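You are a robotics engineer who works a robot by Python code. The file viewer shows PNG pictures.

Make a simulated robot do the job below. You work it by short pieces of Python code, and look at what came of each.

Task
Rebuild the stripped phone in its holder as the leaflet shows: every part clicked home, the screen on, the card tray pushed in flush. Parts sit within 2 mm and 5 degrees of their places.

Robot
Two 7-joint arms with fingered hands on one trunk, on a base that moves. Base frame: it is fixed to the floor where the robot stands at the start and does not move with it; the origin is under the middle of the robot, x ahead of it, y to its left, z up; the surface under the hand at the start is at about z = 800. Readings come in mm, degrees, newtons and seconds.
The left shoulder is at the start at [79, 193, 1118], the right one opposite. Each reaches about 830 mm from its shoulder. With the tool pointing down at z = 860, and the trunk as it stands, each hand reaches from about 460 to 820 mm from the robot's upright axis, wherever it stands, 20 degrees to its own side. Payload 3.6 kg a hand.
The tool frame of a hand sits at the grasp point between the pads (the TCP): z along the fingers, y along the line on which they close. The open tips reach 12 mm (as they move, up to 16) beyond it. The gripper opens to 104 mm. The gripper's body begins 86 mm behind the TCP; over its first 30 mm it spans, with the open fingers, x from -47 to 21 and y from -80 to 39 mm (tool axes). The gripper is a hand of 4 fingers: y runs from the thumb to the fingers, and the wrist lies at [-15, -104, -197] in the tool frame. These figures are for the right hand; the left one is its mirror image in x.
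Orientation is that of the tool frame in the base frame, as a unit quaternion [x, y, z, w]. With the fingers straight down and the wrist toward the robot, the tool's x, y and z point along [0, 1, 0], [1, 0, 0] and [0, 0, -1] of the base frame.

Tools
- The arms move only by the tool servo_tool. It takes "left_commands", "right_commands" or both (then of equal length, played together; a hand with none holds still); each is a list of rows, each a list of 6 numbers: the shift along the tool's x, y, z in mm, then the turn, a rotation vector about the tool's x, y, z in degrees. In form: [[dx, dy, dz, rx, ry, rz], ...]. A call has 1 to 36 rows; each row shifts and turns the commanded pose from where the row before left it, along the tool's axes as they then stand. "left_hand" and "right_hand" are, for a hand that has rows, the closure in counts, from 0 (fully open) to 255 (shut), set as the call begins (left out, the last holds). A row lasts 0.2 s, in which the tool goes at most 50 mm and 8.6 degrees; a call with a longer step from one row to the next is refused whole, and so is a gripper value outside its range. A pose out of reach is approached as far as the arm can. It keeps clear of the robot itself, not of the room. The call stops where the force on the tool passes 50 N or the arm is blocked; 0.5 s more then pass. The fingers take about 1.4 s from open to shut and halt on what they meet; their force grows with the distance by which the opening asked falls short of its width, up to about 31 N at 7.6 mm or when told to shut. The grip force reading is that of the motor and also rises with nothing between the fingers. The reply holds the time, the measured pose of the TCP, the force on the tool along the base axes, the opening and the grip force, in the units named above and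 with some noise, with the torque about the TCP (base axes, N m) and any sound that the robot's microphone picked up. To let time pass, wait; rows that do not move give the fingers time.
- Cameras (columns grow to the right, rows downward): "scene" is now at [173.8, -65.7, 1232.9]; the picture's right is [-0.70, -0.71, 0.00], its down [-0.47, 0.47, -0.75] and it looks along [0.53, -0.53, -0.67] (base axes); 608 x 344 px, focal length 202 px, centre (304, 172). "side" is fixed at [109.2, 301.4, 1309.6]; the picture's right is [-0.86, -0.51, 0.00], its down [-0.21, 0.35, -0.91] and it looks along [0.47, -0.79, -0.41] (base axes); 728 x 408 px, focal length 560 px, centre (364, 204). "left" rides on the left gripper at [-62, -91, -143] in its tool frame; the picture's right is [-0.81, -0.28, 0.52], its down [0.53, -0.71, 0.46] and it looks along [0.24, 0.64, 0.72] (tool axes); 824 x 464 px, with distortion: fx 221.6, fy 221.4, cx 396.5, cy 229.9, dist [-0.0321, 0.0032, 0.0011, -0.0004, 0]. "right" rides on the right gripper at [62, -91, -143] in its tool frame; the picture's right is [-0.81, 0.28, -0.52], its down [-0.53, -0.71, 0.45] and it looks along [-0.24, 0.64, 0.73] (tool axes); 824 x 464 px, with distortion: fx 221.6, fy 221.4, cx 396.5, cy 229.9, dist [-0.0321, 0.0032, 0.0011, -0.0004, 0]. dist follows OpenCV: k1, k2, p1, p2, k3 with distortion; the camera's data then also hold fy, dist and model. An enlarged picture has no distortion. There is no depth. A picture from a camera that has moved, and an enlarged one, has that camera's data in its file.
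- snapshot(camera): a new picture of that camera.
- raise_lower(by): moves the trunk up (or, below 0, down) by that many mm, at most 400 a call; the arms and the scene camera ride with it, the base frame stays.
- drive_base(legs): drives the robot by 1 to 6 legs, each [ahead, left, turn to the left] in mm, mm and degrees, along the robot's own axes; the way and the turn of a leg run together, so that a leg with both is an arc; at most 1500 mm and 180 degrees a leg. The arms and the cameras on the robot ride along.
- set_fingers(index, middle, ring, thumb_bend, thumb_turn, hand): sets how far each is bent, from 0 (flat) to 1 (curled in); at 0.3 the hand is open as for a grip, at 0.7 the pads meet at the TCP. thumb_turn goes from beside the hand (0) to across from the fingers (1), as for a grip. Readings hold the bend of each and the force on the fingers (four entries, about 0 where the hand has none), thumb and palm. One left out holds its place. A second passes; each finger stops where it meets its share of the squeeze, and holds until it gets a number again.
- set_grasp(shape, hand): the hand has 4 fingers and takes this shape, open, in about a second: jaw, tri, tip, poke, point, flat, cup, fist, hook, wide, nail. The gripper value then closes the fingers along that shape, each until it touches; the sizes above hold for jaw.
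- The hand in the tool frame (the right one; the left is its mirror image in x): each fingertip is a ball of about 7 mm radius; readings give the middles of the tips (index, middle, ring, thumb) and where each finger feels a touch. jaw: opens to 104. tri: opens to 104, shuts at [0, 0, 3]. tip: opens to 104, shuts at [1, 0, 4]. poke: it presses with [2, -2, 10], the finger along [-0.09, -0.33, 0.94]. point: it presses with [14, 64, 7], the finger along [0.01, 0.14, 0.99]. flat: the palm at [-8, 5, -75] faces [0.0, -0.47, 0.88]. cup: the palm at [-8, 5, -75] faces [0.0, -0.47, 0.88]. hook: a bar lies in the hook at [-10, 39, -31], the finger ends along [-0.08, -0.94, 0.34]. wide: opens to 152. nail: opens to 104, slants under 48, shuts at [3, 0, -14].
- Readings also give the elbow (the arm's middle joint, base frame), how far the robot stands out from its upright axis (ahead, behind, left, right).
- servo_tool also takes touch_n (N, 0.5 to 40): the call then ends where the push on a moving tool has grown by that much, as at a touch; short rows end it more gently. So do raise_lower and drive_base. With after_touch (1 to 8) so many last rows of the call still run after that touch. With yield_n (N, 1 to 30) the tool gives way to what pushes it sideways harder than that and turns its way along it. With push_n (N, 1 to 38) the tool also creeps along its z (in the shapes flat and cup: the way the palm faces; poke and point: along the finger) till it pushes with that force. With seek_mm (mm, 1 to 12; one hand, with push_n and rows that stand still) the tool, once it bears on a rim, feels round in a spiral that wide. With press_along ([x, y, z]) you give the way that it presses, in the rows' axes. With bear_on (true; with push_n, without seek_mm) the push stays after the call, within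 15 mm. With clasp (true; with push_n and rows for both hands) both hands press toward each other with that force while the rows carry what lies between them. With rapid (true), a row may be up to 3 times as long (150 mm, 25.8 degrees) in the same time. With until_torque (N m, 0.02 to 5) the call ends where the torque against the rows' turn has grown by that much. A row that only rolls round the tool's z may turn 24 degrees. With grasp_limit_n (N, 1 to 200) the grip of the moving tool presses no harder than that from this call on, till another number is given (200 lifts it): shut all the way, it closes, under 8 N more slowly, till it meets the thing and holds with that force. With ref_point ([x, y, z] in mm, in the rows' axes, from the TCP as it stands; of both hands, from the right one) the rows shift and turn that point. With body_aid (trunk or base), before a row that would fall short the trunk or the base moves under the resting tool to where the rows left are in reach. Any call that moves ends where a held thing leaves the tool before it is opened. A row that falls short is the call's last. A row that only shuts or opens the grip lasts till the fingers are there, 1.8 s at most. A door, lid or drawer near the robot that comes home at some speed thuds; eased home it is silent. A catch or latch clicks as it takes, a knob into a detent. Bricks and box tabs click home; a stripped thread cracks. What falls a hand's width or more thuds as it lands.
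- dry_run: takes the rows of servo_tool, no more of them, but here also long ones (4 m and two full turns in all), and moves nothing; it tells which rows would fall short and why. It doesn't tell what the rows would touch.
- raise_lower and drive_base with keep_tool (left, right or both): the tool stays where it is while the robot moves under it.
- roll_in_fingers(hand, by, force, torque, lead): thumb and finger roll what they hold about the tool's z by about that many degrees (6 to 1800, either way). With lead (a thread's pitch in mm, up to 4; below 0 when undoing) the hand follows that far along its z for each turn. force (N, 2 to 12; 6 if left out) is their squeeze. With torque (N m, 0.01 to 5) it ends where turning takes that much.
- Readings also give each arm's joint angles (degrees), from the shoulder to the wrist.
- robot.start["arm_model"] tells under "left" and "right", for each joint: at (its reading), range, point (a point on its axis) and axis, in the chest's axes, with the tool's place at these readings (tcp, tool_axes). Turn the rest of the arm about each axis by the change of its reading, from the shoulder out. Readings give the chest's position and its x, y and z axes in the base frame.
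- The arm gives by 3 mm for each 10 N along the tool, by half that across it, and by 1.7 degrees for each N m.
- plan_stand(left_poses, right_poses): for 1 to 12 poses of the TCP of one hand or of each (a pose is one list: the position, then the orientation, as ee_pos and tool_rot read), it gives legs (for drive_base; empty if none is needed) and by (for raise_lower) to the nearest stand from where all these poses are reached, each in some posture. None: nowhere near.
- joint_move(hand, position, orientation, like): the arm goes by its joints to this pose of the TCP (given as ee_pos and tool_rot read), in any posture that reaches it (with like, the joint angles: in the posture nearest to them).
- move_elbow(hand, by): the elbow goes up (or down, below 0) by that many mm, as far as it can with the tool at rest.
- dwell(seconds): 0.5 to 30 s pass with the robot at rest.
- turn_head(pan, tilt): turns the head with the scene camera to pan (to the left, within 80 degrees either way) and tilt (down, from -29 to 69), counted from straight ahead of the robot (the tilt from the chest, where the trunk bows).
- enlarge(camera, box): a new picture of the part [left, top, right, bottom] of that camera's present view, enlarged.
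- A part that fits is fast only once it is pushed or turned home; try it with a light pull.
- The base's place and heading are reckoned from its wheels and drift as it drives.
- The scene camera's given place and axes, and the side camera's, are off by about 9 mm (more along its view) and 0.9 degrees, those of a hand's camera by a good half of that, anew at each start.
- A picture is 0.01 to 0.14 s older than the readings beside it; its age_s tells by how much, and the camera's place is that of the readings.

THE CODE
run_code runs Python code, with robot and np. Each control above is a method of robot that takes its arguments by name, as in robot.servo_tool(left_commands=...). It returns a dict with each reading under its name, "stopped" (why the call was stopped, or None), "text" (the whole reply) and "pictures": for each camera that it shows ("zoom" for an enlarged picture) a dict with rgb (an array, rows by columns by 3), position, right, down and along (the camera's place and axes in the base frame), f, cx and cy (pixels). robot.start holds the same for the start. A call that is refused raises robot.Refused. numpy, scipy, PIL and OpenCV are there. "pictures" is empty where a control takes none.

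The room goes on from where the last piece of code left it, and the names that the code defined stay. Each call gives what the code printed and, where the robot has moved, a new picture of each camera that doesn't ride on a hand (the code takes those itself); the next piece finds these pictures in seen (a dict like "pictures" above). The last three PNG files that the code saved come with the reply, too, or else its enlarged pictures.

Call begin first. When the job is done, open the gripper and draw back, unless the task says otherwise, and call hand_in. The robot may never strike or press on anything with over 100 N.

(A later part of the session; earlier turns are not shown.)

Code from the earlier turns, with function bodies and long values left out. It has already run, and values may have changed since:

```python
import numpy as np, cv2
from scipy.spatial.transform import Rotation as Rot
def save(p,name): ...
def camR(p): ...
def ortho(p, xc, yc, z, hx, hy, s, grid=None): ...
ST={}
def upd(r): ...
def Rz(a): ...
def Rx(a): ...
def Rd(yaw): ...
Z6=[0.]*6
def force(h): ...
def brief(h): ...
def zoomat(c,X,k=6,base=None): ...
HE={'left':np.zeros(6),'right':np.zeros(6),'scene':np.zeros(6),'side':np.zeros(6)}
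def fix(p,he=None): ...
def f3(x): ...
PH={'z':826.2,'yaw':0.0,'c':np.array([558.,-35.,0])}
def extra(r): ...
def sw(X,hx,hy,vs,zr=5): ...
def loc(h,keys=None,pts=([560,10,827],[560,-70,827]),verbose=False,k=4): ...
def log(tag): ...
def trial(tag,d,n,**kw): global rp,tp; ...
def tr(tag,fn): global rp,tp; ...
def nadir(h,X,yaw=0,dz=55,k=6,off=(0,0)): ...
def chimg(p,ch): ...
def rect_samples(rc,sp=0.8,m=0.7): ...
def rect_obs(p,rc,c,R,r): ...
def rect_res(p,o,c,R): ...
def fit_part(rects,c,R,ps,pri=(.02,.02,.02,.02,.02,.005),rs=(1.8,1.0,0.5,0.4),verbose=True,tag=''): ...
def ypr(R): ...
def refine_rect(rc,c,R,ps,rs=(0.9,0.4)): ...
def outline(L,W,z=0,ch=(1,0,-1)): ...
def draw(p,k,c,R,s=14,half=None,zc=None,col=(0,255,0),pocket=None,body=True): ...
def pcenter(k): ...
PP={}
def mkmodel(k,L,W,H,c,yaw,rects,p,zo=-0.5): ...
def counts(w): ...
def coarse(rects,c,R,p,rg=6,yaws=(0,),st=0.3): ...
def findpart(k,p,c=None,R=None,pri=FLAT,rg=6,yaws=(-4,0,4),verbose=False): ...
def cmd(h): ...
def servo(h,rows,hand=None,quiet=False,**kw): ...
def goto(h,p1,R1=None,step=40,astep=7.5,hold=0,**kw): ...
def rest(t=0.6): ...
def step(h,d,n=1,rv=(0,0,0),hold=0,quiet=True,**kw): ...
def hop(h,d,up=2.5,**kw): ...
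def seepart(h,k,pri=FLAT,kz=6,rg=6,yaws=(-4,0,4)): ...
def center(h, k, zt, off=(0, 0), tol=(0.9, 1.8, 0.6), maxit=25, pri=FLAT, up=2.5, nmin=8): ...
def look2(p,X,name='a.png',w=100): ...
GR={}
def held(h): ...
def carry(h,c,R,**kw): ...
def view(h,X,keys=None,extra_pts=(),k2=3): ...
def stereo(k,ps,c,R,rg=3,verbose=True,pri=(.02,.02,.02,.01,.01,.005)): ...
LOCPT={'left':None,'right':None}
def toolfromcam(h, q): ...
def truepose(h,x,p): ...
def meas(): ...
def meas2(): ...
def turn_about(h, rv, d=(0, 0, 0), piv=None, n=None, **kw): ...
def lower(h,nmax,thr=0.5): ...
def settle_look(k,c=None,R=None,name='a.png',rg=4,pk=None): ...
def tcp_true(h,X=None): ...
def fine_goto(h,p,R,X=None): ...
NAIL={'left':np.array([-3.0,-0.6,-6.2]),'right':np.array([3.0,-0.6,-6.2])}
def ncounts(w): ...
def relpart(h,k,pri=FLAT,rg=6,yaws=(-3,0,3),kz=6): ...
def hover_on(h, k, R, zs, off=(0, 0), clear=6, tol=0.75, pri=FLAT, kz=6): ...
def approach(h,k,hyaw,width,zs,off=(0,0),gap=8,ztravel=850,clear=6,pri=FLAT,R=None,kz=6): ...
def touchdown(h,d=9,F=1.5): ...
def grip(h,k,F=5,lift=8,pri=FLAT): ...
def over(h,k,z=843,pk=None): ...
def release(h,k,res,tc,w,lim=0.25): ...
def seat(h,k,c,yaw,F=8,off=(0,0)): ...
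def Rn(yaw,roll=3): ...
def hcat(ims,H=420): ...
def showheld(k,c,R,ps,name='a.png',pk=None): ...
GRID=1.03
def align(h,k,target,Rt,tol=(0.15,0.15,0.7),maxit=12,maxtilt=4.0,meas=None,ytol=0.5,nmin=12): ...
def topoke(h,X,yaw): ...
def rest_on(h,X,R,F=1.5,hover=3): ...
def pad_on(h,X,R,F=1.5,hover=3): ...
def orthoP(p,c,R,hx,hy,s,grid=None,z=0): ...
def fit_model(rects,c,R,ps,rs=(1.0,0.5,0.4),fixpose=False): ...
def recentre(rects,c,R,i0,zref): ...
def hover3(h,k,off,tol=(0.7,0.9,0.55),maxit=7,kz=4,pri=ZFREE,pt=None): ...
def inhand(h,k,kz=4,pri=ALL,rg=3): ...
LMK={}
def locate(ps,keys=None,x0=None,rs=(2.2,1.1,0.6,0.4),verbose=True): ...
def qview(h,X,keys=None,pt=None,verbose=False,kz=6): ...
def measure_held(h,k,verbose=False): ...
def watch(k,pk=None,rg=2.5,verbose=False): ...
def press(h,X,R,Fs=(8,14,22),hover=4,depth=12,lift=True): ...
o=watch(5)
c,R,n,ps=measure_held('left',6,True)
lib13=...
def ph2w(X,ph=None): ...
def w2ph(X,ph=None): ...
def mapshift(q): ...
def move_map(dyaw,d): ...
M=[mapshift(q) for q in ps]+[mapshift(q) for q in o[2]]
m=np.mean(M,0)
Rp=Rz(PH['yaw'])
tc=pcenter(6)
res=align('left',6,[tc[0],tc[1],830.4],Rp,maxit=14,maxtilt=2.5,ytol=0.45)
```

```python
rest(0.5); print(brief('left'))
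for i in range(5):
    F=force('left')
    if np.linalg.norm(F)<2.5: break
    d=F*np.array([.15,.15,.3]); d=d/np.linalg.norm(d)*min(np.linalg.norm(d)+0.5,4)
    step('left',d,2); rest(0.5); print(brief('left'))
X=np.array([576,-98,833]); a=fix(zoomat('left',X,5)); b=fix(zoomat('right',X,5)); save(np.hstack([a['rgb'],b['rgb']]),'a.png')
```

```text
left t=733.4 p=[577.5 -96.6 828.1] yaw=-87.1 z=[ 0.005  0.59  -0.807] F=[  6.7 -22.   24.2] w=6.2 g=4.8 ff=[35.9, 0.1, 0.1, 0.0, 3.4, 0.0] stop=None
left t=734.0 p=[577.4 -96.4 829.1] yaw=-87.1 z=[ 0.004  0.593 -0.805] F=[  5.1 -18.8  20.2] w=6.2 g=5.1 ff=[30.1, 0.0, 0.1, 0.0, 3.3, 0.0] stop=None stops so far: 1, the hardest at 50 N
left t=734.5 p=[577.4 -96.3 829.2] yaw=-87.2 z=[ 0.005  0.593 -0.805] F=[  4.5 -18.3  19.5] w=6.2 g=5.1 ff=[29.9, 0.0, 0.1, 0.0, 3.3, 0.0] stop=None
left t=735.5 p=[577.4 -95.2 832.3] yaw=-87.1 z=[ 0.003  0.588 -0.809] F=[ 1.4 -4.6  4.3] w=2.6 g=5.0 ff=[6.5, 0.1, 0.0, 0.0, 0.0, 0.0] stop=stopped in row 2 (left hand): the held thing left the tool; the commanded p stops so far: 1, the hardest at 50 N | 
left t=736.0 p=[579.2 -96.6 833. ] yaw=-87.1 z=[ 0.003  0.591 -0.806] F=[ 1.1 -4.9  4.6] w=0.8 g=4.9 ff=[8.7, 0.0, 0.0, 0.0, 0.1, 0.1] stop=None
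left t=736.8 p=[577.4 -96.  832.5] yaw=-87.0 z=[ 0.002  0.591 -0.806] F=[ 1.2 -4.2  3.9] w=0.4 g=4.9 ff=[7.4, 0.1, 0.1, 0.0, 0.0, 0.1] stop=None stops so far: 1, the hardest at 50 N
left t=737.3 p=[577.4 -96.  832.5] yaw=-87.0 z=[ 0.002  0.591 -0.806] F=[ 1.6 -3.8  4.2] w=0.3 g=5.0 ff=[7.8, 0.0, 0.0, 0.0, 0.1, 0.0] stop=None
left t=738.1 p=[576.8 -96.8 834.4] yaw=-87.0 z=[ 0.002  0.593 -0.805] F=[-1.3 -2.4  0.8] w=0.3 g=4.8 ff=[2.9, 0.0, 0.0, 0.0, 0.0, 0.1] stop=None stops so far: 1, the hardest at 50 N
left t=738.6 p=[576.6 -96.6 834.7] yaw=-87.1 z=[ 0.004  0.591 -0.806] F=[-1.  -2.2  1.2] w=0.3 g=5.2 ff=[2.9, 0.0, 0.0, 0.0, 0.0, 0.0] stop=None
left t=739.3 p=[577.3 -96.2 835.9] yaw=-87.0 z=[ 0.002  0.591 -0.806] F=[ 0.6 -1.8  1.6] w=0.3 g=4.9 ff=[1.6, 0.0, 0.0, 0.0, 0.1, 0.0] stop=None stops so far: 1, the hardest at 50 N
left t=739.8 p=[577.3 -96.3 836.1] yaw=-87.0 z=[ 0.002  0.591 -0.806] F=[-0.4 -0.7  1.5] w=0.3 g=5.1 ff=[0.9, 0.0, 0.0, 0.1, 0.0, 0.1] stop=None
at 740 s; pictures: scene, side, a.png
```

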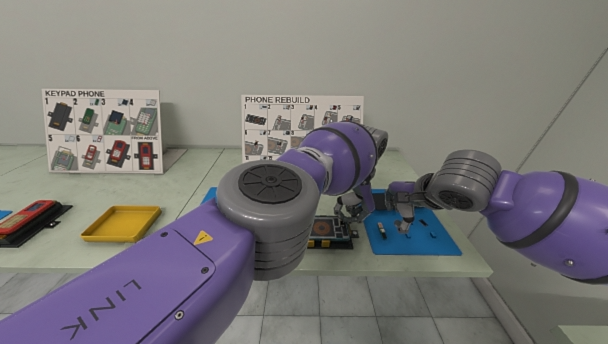

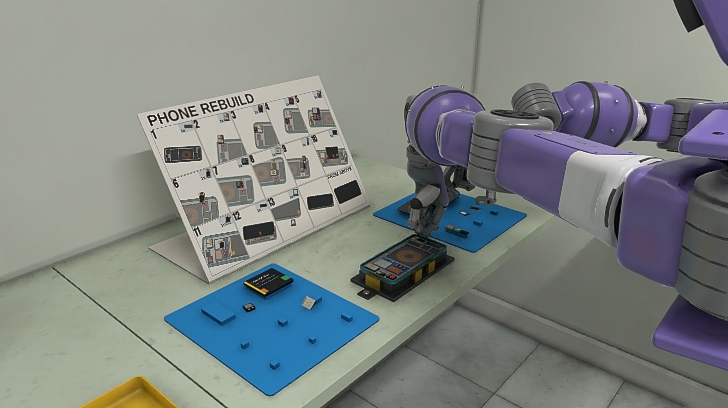

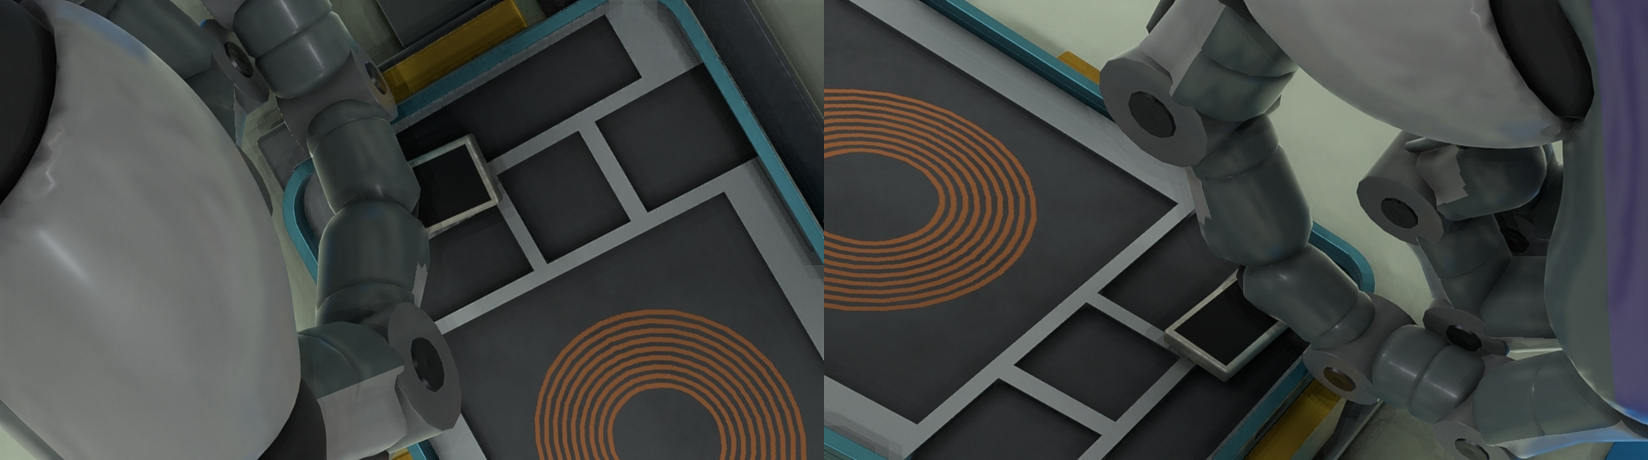

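```python
step('left',[0,-1,10],4,quiet=False); step('left',[0,0,25],2)
goto('left',[575,-70,872],Rd(-90),hand=ncounts(18))
r=upd(robot.move_elbow(hand='left',by=-40)); print(ST['left_joint angles'])
PP[6]=(np.array([576,-100.,830.8]),Rp)
o=watch(6,rg=5,verbose=True); print([mapshift(q) for q in o[2]])
pz=qview('right',[560,-60,827],kz=2.2,verbose=True)
showheld(6,*o); save(ortho(pz,558,-35,827,48,95,6),'b.png')
```

```text
left t=741.0 p=[577.1 -96.2 846. ] yaw=-87.1 z=[ 0.004  0.593 -0.805] F=[0.1 0.8 0. ] w=0.3 g=5.5 ff=[0.1, 0.1, 0.0, 0.1, 0.1, 0.0] stop=None stops so far: 1, the hardest at 50 N
left t=741.8 p=[578.3 -98.3 870.2] yaw=-87.1 z=[ 0.004  0.593 -0.805] F=[-0.2 -0.5  0.6] w=0.3 g=4.5 ff=[0.1, 0.1, 0.0, 0.0, 0.0, 0.0] stop=None stops so far: 1, the hardest at 50 N
left t=743.2 p=[574.8 -71.1 872.5] yaw=-89.9 z=[-0.006 -0.003 -1.   ] F=[-0.4 -0.1 -0.2] w=18.0 g=0.2 ff=[0.0, 0.0, 0.0, 0.0, 0.1, 0.1] stop=None stops so far: 1, the hardest at 50 N
[103.3, 11.4, -65.5, 65.3, 90.0, -72.8, -43.7]
locate left n 418 inl 418 med 0.013 dW [-0.415  0.395 -0.256] rot [-0.234 -0.183 -0.334]
locate right n 470 inl 457 med 0.015 dW [-1.248  1.258  0.241] rot [ 0.224 -0.177 -0.385]
  n 174 off [ -2.68 -13.31  -0.11] ypr [-4.5 -0.5 -0.2] ff 0.1 0.1
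[array([ 0.446,  0.759, -0.012,  0.228]), array([ 0.475,  0.271, -0.686, -0.374])]
locate right n 881 inl 853 med 0.034 dW [-1.397  1.318  0.225] rot [ 0.198 -0.216 -0.393]
at 745 s; pictures: scene, side, a.png, b.png
```

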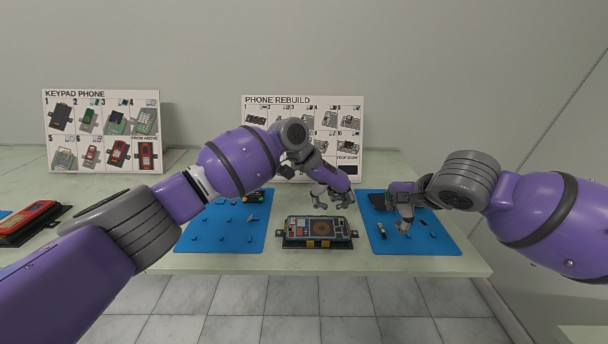

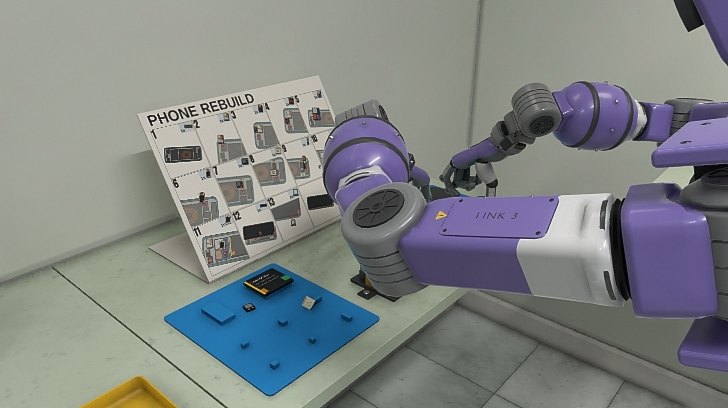

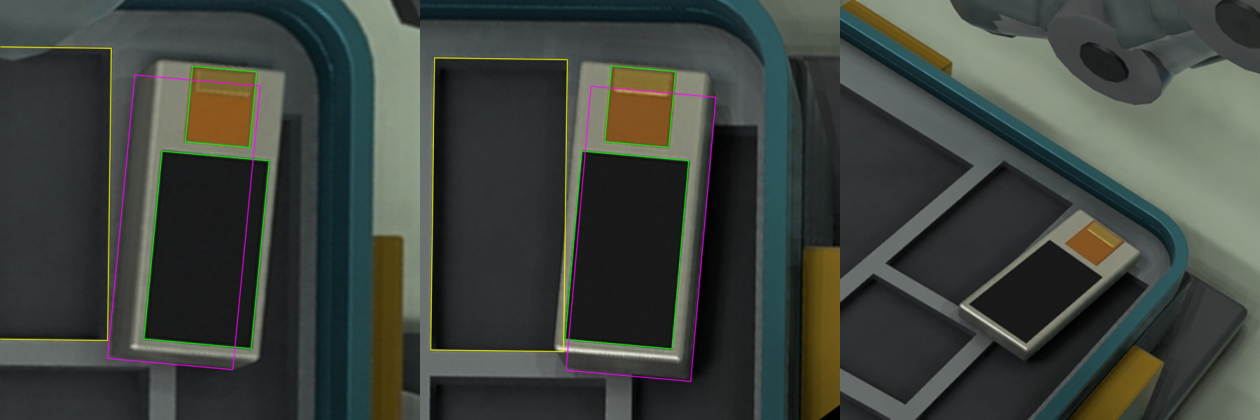

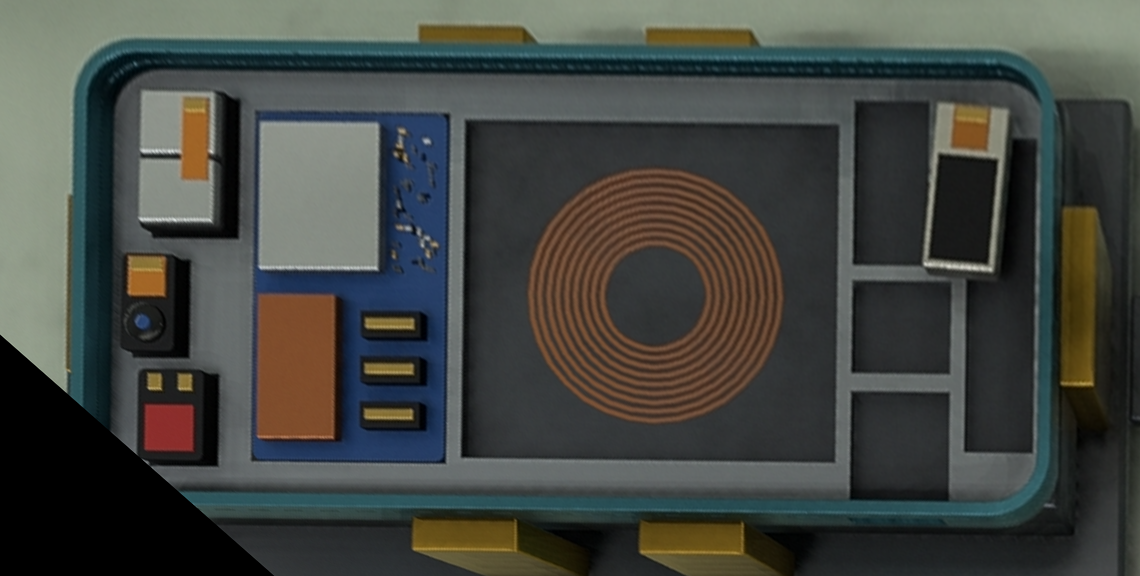

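```python
_e2=extra
def extra(r): return ' | '.join(l for l in _e2(r).split(' | ') if 'stops so far' not in l)
m=np.mean([mapshift(q) for q in o[2]],0); c6=w2ph(PP[6][0]); R6=PP[6][1]; move_map(m[0],m[1:]); Rp=Rz(PH['yaw']); PP[6]=(ph2w(c6),Rz(m[0])@R6); tc=pcenter(6)
src=open('lib10b.py').read()
src=src.replace("        if n<nmin: print('LOST'); return None\n","""        if n<nmin: print('LOST'); return None
        if it==0: Rs=pose(h)[1]
        if abs(ff[0]-ff[4])>1.0 or np.linalg.norm(force(h))>3 or max(ff[1:4])>0.8 or ff[5]>0.8:
            print('CONTACT: rising 2 mm'); step(h,[0,0,2*GRID],1); return None
        if min(ff[0],ff[4])<1.0: print('GRIP WEAK'); return None
        if np.degrees(Rot.from_matrix(pose(h)[1]@Rs.T).magnitude())>maxturn: print('TURNED too far'); return c,R,ps
""").replace("nmin=12):","nmin=12,maxturn=12):").replace("TLOG={'left':[],'right':[]}","")
open('lib10b.py','w').write(src); exec(src)
def trueat(h,X):
    rest(0.5); q=qview(h,X); return q['true'][0],q['true'][1],q
def put_point(h,pt,X,R,look,n=3,tol=0.65):
    # bring the tool point pt to X (map frame), checked by camera
    for i in range(n):
        t,Rt,q=trueat(h,look); e=np.asarray(X)-(t+Rt@pt); ff=ST[h+'_finger forces']
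        print(f'  e{np.round(e,2)} ff{ff[0]},{ff[4]}',end=';')
        if np.abs(e).max()<tol or max(ff[0],ff[4])>0.7 and e[2]<0: break
        step(h,np.where(np.abs(e)<tol*0.8,0,e),max(1,int(np.abs(e).max()/2)))
    print(); return q
c,R=PP[6]; yaw6=ypr(R)[0]
Rg=Rn(yaw6-90,6)
goto('left',c+[0,0,22]-Rg@NAIL['left'],Rg,hand=ncounts(13.5),quiet=True)
X=c+R@[0,1.6,0]; X[2]=834
q=put_point('left',NAIL['left']+[-0.6,0,0],X,Rg,c)
b=qview('right',c); save(np.hstack([q['rgb'],b['rgb']]),'a.png'); print(brief('left'),ST['left_fingertips'])
```

```text
e[ -0.22   1.75 -18.3 ] ff0.0,0.1;  e[-0.37 -0.61 -0.03] ff0.0,0.0;
left t=748.6 p=[ 578.1 -101.2  829.2] yaw=-94.8 z=[-0.007 -0.104 -0.995] F=[ 0.6  0.3 -0.2] w=14.2 g=0.1 ff=[0.0, 0.0, 0.0, 0.1, 0.0, 0.0] stop=None [[-2.8, 14.1, -14.0], [9.7, -4.2, -46.6], [24.6, -6.3, -55.1], [-2.1, -15.0, -15.1]]
at 749 s; pictures: scene, side, a.png
```

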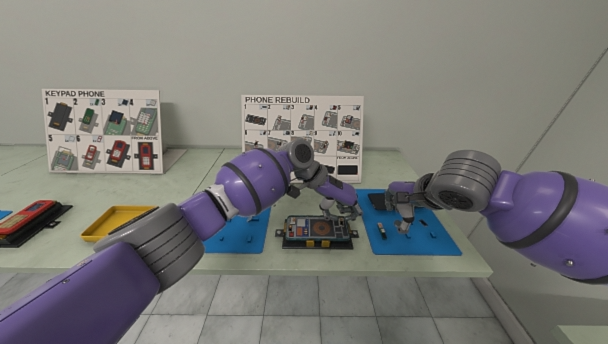

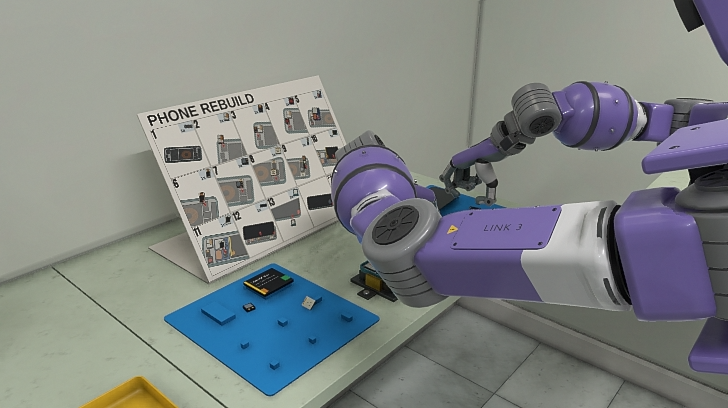

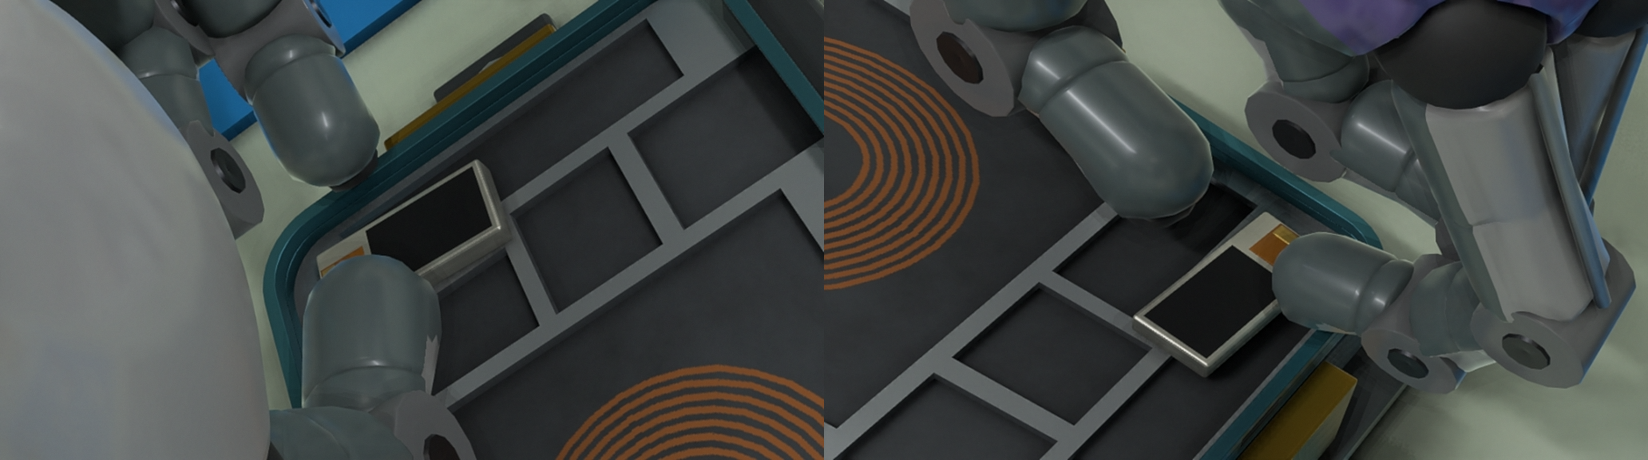

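```python
for i in range(6):
    step('left',[0,0,-GRID],1); t,Rt,q=trueat('left',c); ff=ST['left_finger forces']; X=t+Rt@NAIL['left']; print(np.round(X,1),np.round(R.T@(X-c),1),ff)
    if max(ff)>0.4 or X[2]<828.6: break
o=watch(6); b=o[2][1]; save(np.hstack([q['rgb'],b['rgb']]),'a.png')
```

```text
[574.9 -99.9 833. ] [0.9 2.2 2.3] [0.0, 0.0, 0.1, 0.0, 0.0, 0.0]
[574.9 -99.9 832. ] [0.9 2.2 1.3] [0.1, 0.0, 0.1, 0.1, 0.0, 0.1]
[ 574.9 -100.   830.7] [0.9 2.2 0. ] [0.0, 0.0, 0.1, 0.0, 0.1, 0.0]
[ 574.9 -101.   829.5] [ 1.   1.2 -1.2] [0.1, 0.0, 0.0, 0.1, 0.1, 0.0]
[575.  -99.9 828.5] [ 0.9  2.3 -2.2] [0.0, 0.1, 0.0, 0.0, 0.0, 0.0]
  n 146 off [ -2.59 -13.31  -0.08] ypr [-4.4 -0.5 -0.3] ff 0.1 0.0
at 754 s; pictures: scene, side, a.png
```

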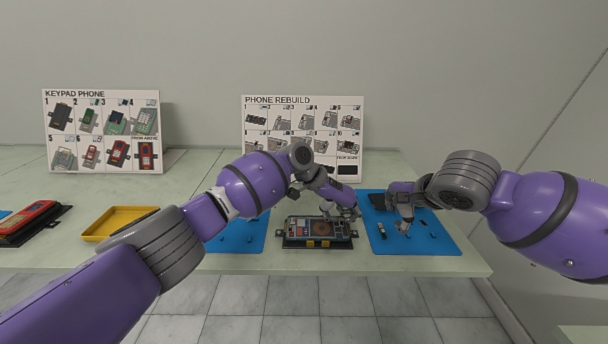

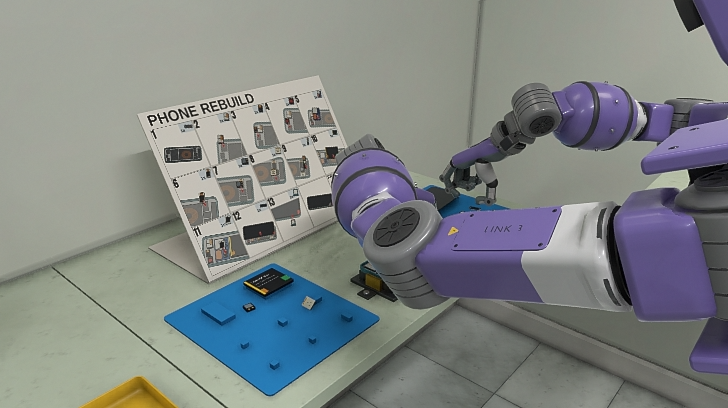

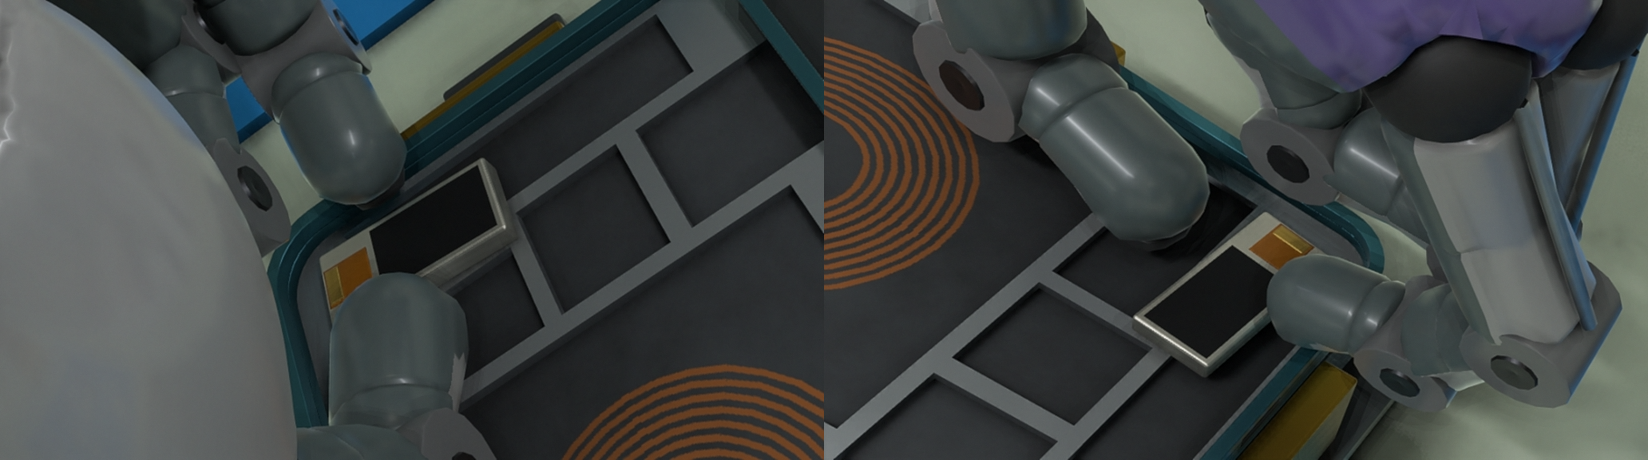

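```python
step('left',[-GRID,0,0],1)
t,Rt,q=trueat('left',c); print(R.T@(t+Rt@NAIL['left']-c))
GR['left']=(Rt.T@(c-t),Rt.T@R)
servo('left',[Z6]*6,hand=239,grasp_limit_n=10,quiet=True); rest(); print(brief('left'))
cc,RR,n,ps=measure_held('left',6,True); print(GR['left'][0]); showheld(6,cc,RR,ps)
```

```text
[ 0.11  -0.101 -2.193]
left t=757.7 p=[ 575.9 -101.3  822.8] yaw=-94.8 z=[-0.007 -0.104 -0.995] F=[ 0.1  0.2 -0.4] w=8.2 g=0.0 ff=[0.0, 0.1, 0.0, 0.0, 0.0, 0.0] stop=None
locate left n 95 inl 92 med 0.009 dW [ 0.193 -1.934 -1.548] rot [-0.01  -0.004 -0.001]
locate right n 422 inl 405 med 0.017 dW [0.155 0.283 0.303] rot [-0.014  0.02  -0.048]
ray miss [0.09, 0.09]
part6 fit c [ 572.25 -103.27  833.38] ypr [-5.77 -0.17  0.53] n [53, 58] inl 92 med 0.031
[ -4.654   0.15  -11.013]
at 758 s; pictures: scene, side, a.png
```

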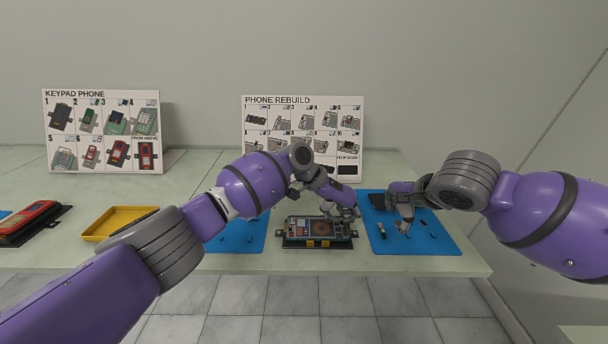

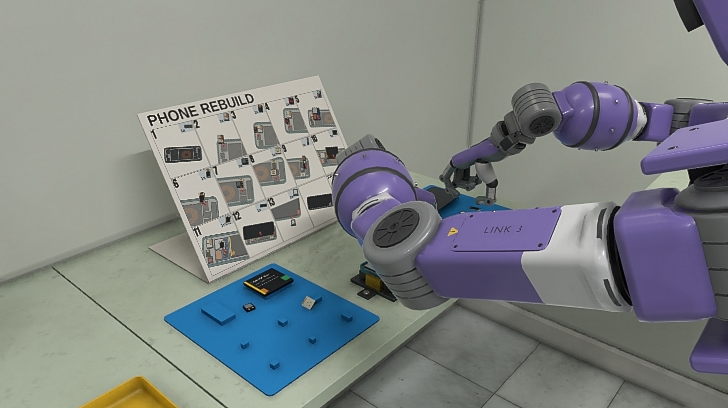

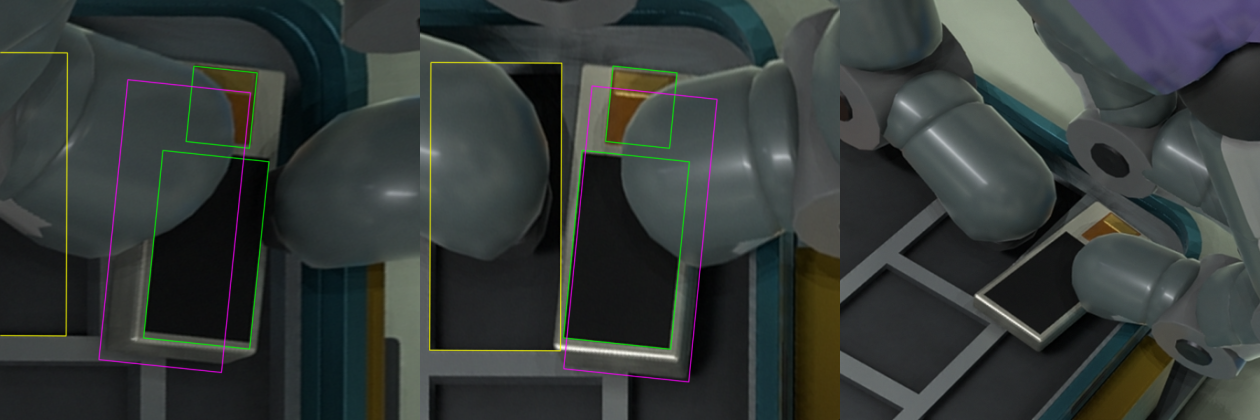

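```python
src=open('lib12.py').read()
src=src.replace("LMK={}\n","").replace("KZ={}\n","").replace("def locate(ps,","def locate1(ps,").replace("""    if verbose or inl<40 or np.abs(x[:3]).max()>2.5: print('locate',ps[0]['cam'],'n',len(e),'inl',inl,'med %.3f'%(np.median(np.abs(e)) if len(e) else 9),'dW',camR(ps[0]).T@x[:3],'rot',x[3:])
    return x
""","""    return x,inl
def locate(ps,keys=None,verbose=True):
    p=ps[0]; Rc=camR(p); h=p['cam']
    d=(p['tp']+p['tR']@CT[h][0]-p['position'])/2
    x,inl=locate1(ps,keys,np.r_[Rc@d,0,0,0])
    if np.linalg.norm(Rc.T@x[:3]-d)>1.7 or inl<130:
        for o in([2,0,0],[-2,0,0],[0,2,0],[0,-2,0]):
            x2,i2=locate1(ps,keys,np.r_[Rc@(d+o),0,0,0],rs=(1.5,0.8,0.4))
            if i2>inl*1.05: x,inl=x2,i2
    if verbose or inl<60 or np.abs(x[:3]).max()>2.8: print('locate',h,'inl',inl,'dW',np.round(Rc.T@x[:3],2),'rot',np.round(x[3:],2))
    return x
""")
open('lib12.py','w').write(src); exec(src)
servo('left',[Z6]*4,hand=ncounts(13.5),quiet=True)
o=watch(6,verbose=True); c,R=PP[6]
t,Rt,q=trueat('left',c); print(R.T@(t+Rt@NAIL['left']-c))
step('left',[0,0,-GRID],1)
t,Rt,q=trueat('left',c); print(R.T@(t+Rt@NAIL['left']-c),ST['left_finger forces'])
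b=qview('right',c); save(np.hstack([q['rgb'],b['rgb']]),'a.png')
```

```text
locate left inl 270 dW [ 0.29  1.24 -1.47] rot [ 0.01 -0.03  0.04]
locate right inl 407 dW [0.13 0.25 0.33] rot [-0.01  0.02 -0.06]
  n 142 off [ -2.65 -13.75  -0.06] ypr [-5.5 -0.5 -0.3] ff 0.0 0.0
[-0.062  2.537 -2.174]
[ 0.089  2.392 -2.159] [2.3, 0.0, 0.0, 0.0, 0.0, 0.1]
at 761 s; pictures: scene, side, a.png
```

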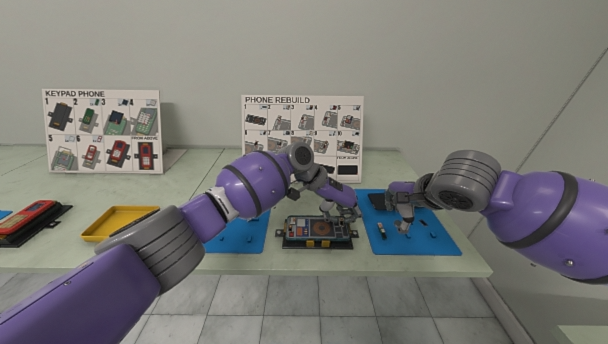

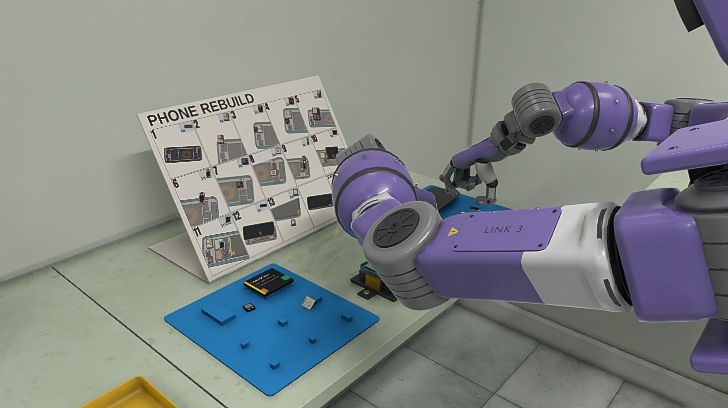

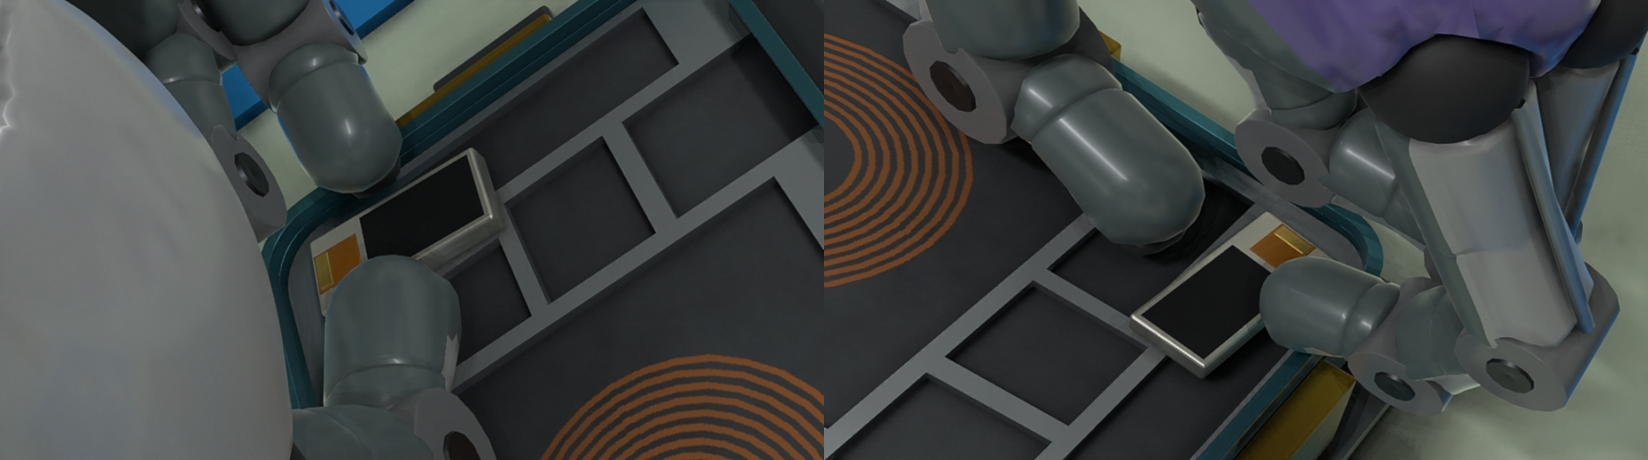

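```python
step('left',[0,0,3],1)
goto('right',[535,-245,872],Rd(0),quiet=True)
topoke('left',[574,-100,830],-90)
c,R=PP[6]; Rq=Rd(ypr(R)[0]-90+2)@Rx(12)
X=c+R@[0,-9,0]; X[2]=831.3; print(X)
pad_on('left',X,Rq,F=2)
o=watch(6); ims=[o[2][1]['rgb'][80:380,262:562]]
for i in range(4):
    step('left',[0,GRID,0],1); o=watch(6); ims.append(o[2][1]['rgb'][80:380,262:562])
    if max(ST['left_finger forces'])>6: break
save(hcat(ims[-5:],300),'a.png')
```

```text
[ 572.83  -111.406  831.3  ]
0.0 0.0; 0.1 0.0; 0.3 0.0; 0.8 0.1; 2.1 0.0; 
  n 113 off [ -2.66 -13.74  -0.05] ypr [-5.5 -0.6  0.2] ff 2.5 0.0
  n 102 off [ -2.63 -13.72   0.13] ypr [-5.6 -1.5  3.8] ff 2.8 0.0
  n 103 off [ -2.64 -13.68   0.2 ] ypr [-5.6 -1.7  5.4] ff 1.5 0.0
locate left inl 212 dW [ 1.48  2.6  -0.2 ] rot [-0.24 -0.01  0.23]
  n 84 off [ -2.91 -12.48   0.27] ypr [-2.4 -0.7  6.6] ff 1.7 0.0
  n 94 off [ -2.77 -11.8   -0.07] ypr [-2.5 -0.8  0. ] ff 0.1 0.0
at 781 s; pictures: scene, side, a.png
```

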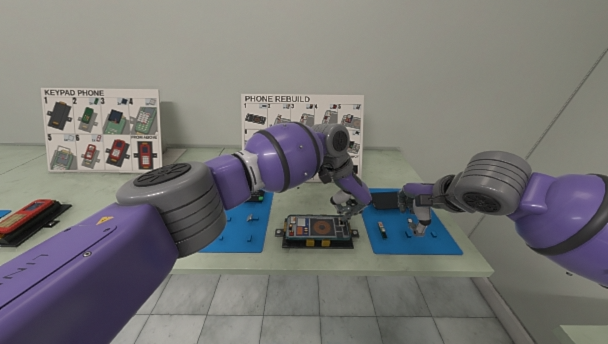

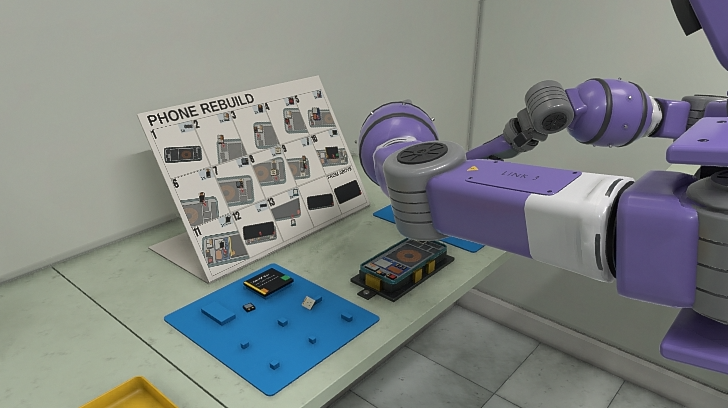

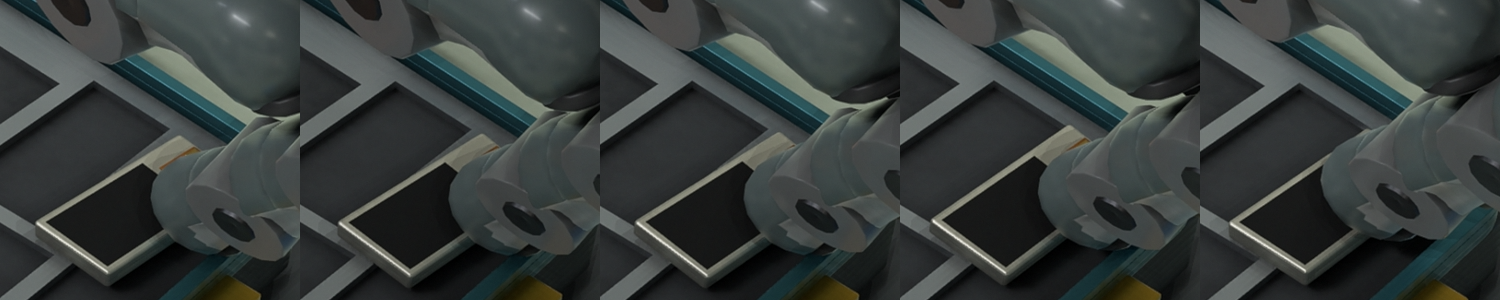

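```python
step('left',[0,0,-GRID],1); o=watch(6); ims=[]
for i in range(7):
    if o[0][1]-tc[1]>-7.3 or max(ST['left_finger forces'])>5: break
    step('left',[0,GRID,0],1); o=watch(6); ims.append(o[2][1]['rgb'][80:380,262:562])
step('left',[0,-1,20],2)
o=watch(6); showheld(6,*o)
```

```text
n 88 off [ -2.87 -11.67   0.81] ypr [-2.8 -2.1 15. ] ff 0.8 0.0
  n 89 off [ -2.8  -11.7    0.81] ypr [-2.7 -2.2 15.6] ff 0.5 0.1
  n 96 off [ -2.79 -11.8    1.4 ] ypr [-2.7 -4.1 24.2] ff 2.2 0.1
  n 37 off [ -2.05 -11.3   -2.82] ypr [ 0.6 -1.1 17.4] ff 1.4 0.0
  n 35 off [ -1.79 -10.41  -4.05] ypr [ 0.4  0.6 24.4] ff 1.6 0.0
  n 56 off [ -2.03 -11.09  -3.94] ypr [ 0.3  0.4 21.1] ff 2.0 0.0
  n 22 off [ -3.51 -11.37  -1.3 ] ypr [-3.7 -0.5  4. ] ff 1.0 0.1
  n 30 off [-3.61 -9.17 -0.41] ypr [-0.2 -1.6 13.7] ff 0.1 0.0
  n 57 off [-3.79 -9.33  0.11] ypr [-0.2 -0.7 -3.9] ff 0.0 0.0
at 793 s; pictures: scene, side, a.png
```

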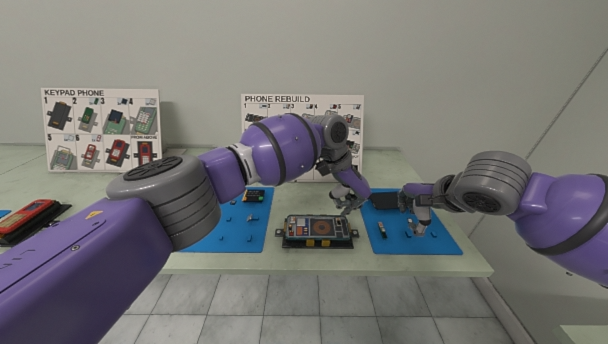

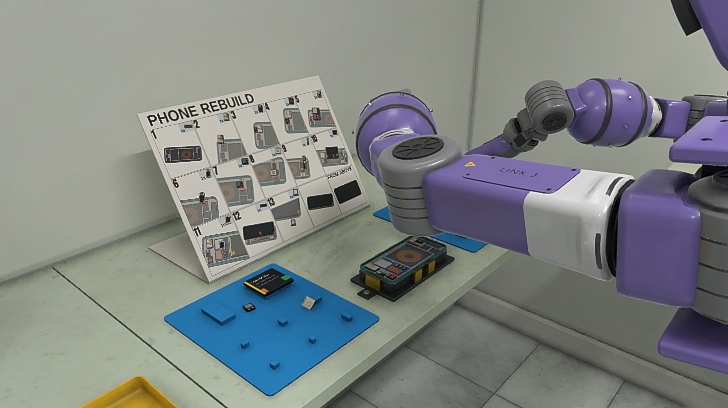

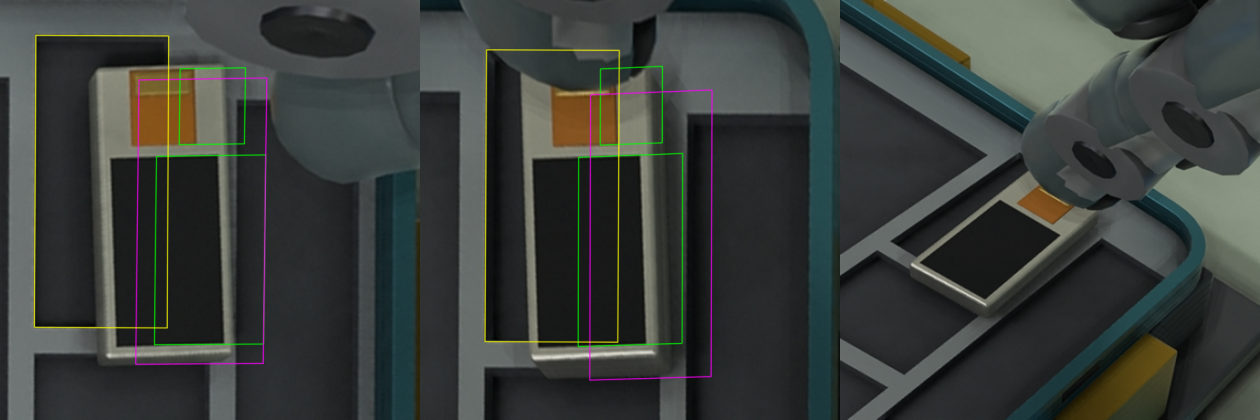

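```python
step('left',[0,0,15],1); goto('left',[575,-85,870],Rd(-90),quiet=True)
upd(robot.set_grasp(shape='nail',hand='left')); servo('left',[Z6]*5,hand=ncounts(14),quiet=True)
goto('right',[545,-218,872],Rd(0),quiet=True)
PP[6]=(tc+[-3.8,-5,3.7],Rz(1.5)); o=watch(6,rg=4); c,R=PP[6]
Rg=Rn(ypr(R)[0]-90,3)
goto('left',c+[0,0,16]-Rg@NAIL['left'],Rg,quiet=True)
X=c.copy(); X[2]=832.5
q=put_point('left',NAIL['left'],X,Rg,c)
for i in range(6):
    step('left',[0,0,-GRID],1); t,Rt,q=trueat('left',c); ff=ST['left_finger forces']; X=t+Rt@NAIL['left']; print(np.round(X,1),np.round(R.T@(X-c),1),ff)
    if max(ff)>0.4 or X[2]<827.6: break
o=watch(6); b=o[2][1]; save(np.hstack([q['rgb'],b['rgb']]),'a.png')
```

```text
n 174 off [-3.85 -5.03 -0.09] ypr [ 2.3 -0.6 -0.2] ff 0.1 0.1
  e[ -0.15  -0.49 -14.1 ] ff0.1,0.0;  e[ 0.46 -0.15 -0.19] ff0.1,0.1;
[572.  -93.6 831.6] [-0.5  0.2  1. ] [0.1, 0.0, 0.0, 0.1, 0.0, 0.1]
[572.7 -93.5 830.2] [ 0.1  0.2 -0.5] [0.1, 0.0, 0.1, 0.0, 0.0, 0.0]
[572.7 -93.5 829.1] [ 0.1  0.3 -1.6] [0.0, 0.1, 0.1, 0.0, 0.0, 0.1]
[572.6 -93.5 828.1] [ 0.1  0.2 -2.6] [0.0, 0.0, 0.1, 0.1, 0.0, 0.1]
[572.3 -93.5 827.8] [-0.2  0.2 -2.9] [1.4, 0.0, 0.0, 0.1, 0.1, 0.1]
  n 153 off [-3.86 -5.03 -0.1 ] ypr [ 2.3 -0.5 -0.3] ff 1.5 0.0
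at 808 s; pictures: scene, side, a.png
```

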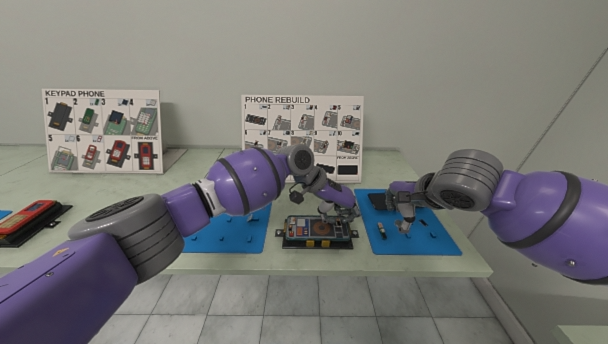

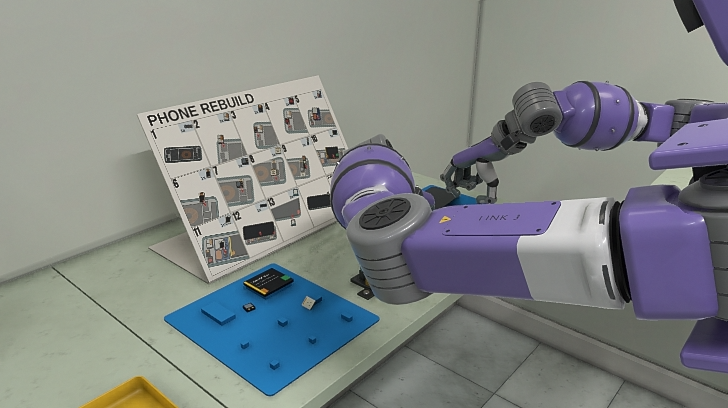

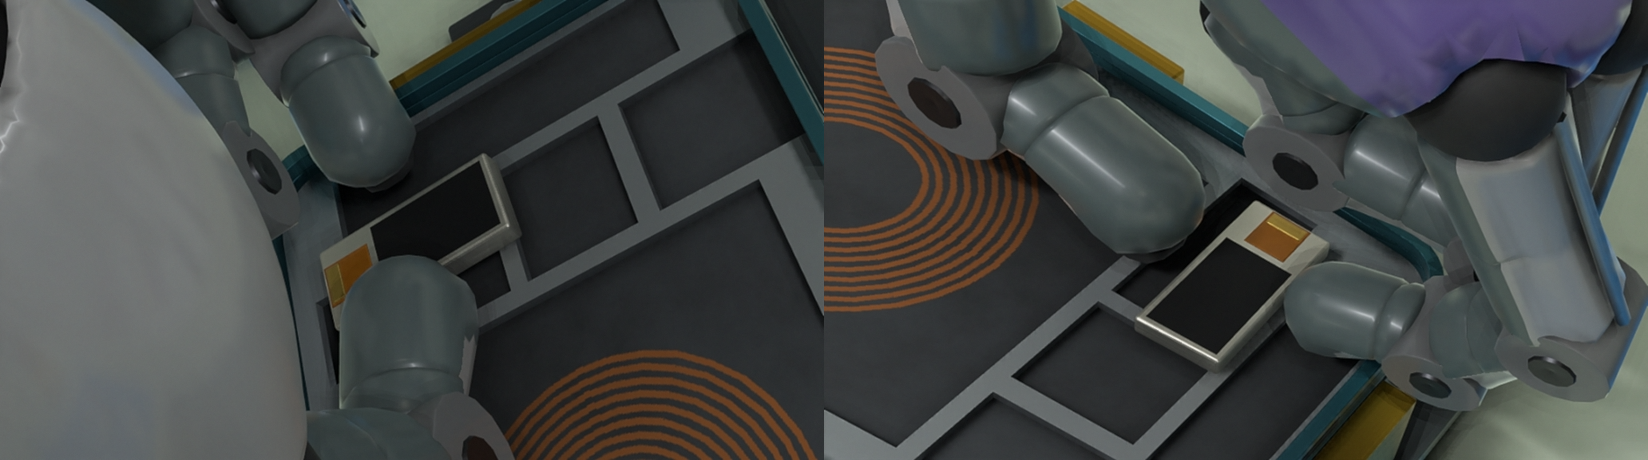

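```python
t,Rt,q=trueat('left',c); GR['left']=(Rt.T@(c-t),Rt.T@R)
servo('left',[Z6]*6,hand=244,grasp_limit_n=14,quiet=True); rest(); print(brief('left'))
cc,RR,n,ps=measure_held('left',6,True); print(GR['left'][0]); showheld(6,cc,RR,ps)
```

```text
left t=811.2 p=[575.4 -94.6 822.4] yaw=-88.0 z=[ 0.005 -0.06  -0.998] F=[ 0.9 -0.4  1.3] w=8.0 g=14.3 ff=[11.0, 0.1, 0.0, 0.0, 10.9, 0.0] stop=None
locate left inl 248 dW [ 0.96 -0.89 -0.6 ] rot [0.09 0.03 0.01]
locate right inl 367 dW [-0.15  0.17 -0.51] rot [ 0.02 -0.03 -0.03]
ray miss [0.13, 0.13]
part6 fit c [572.24 -93.78 830.67] ypr [-0.88 -0.5  -0.19] n [53, 74] inl 124 med 0.020
[-3.37  -0.18  -9.081]
at 812 s; pictures: scene, side, a.png
```

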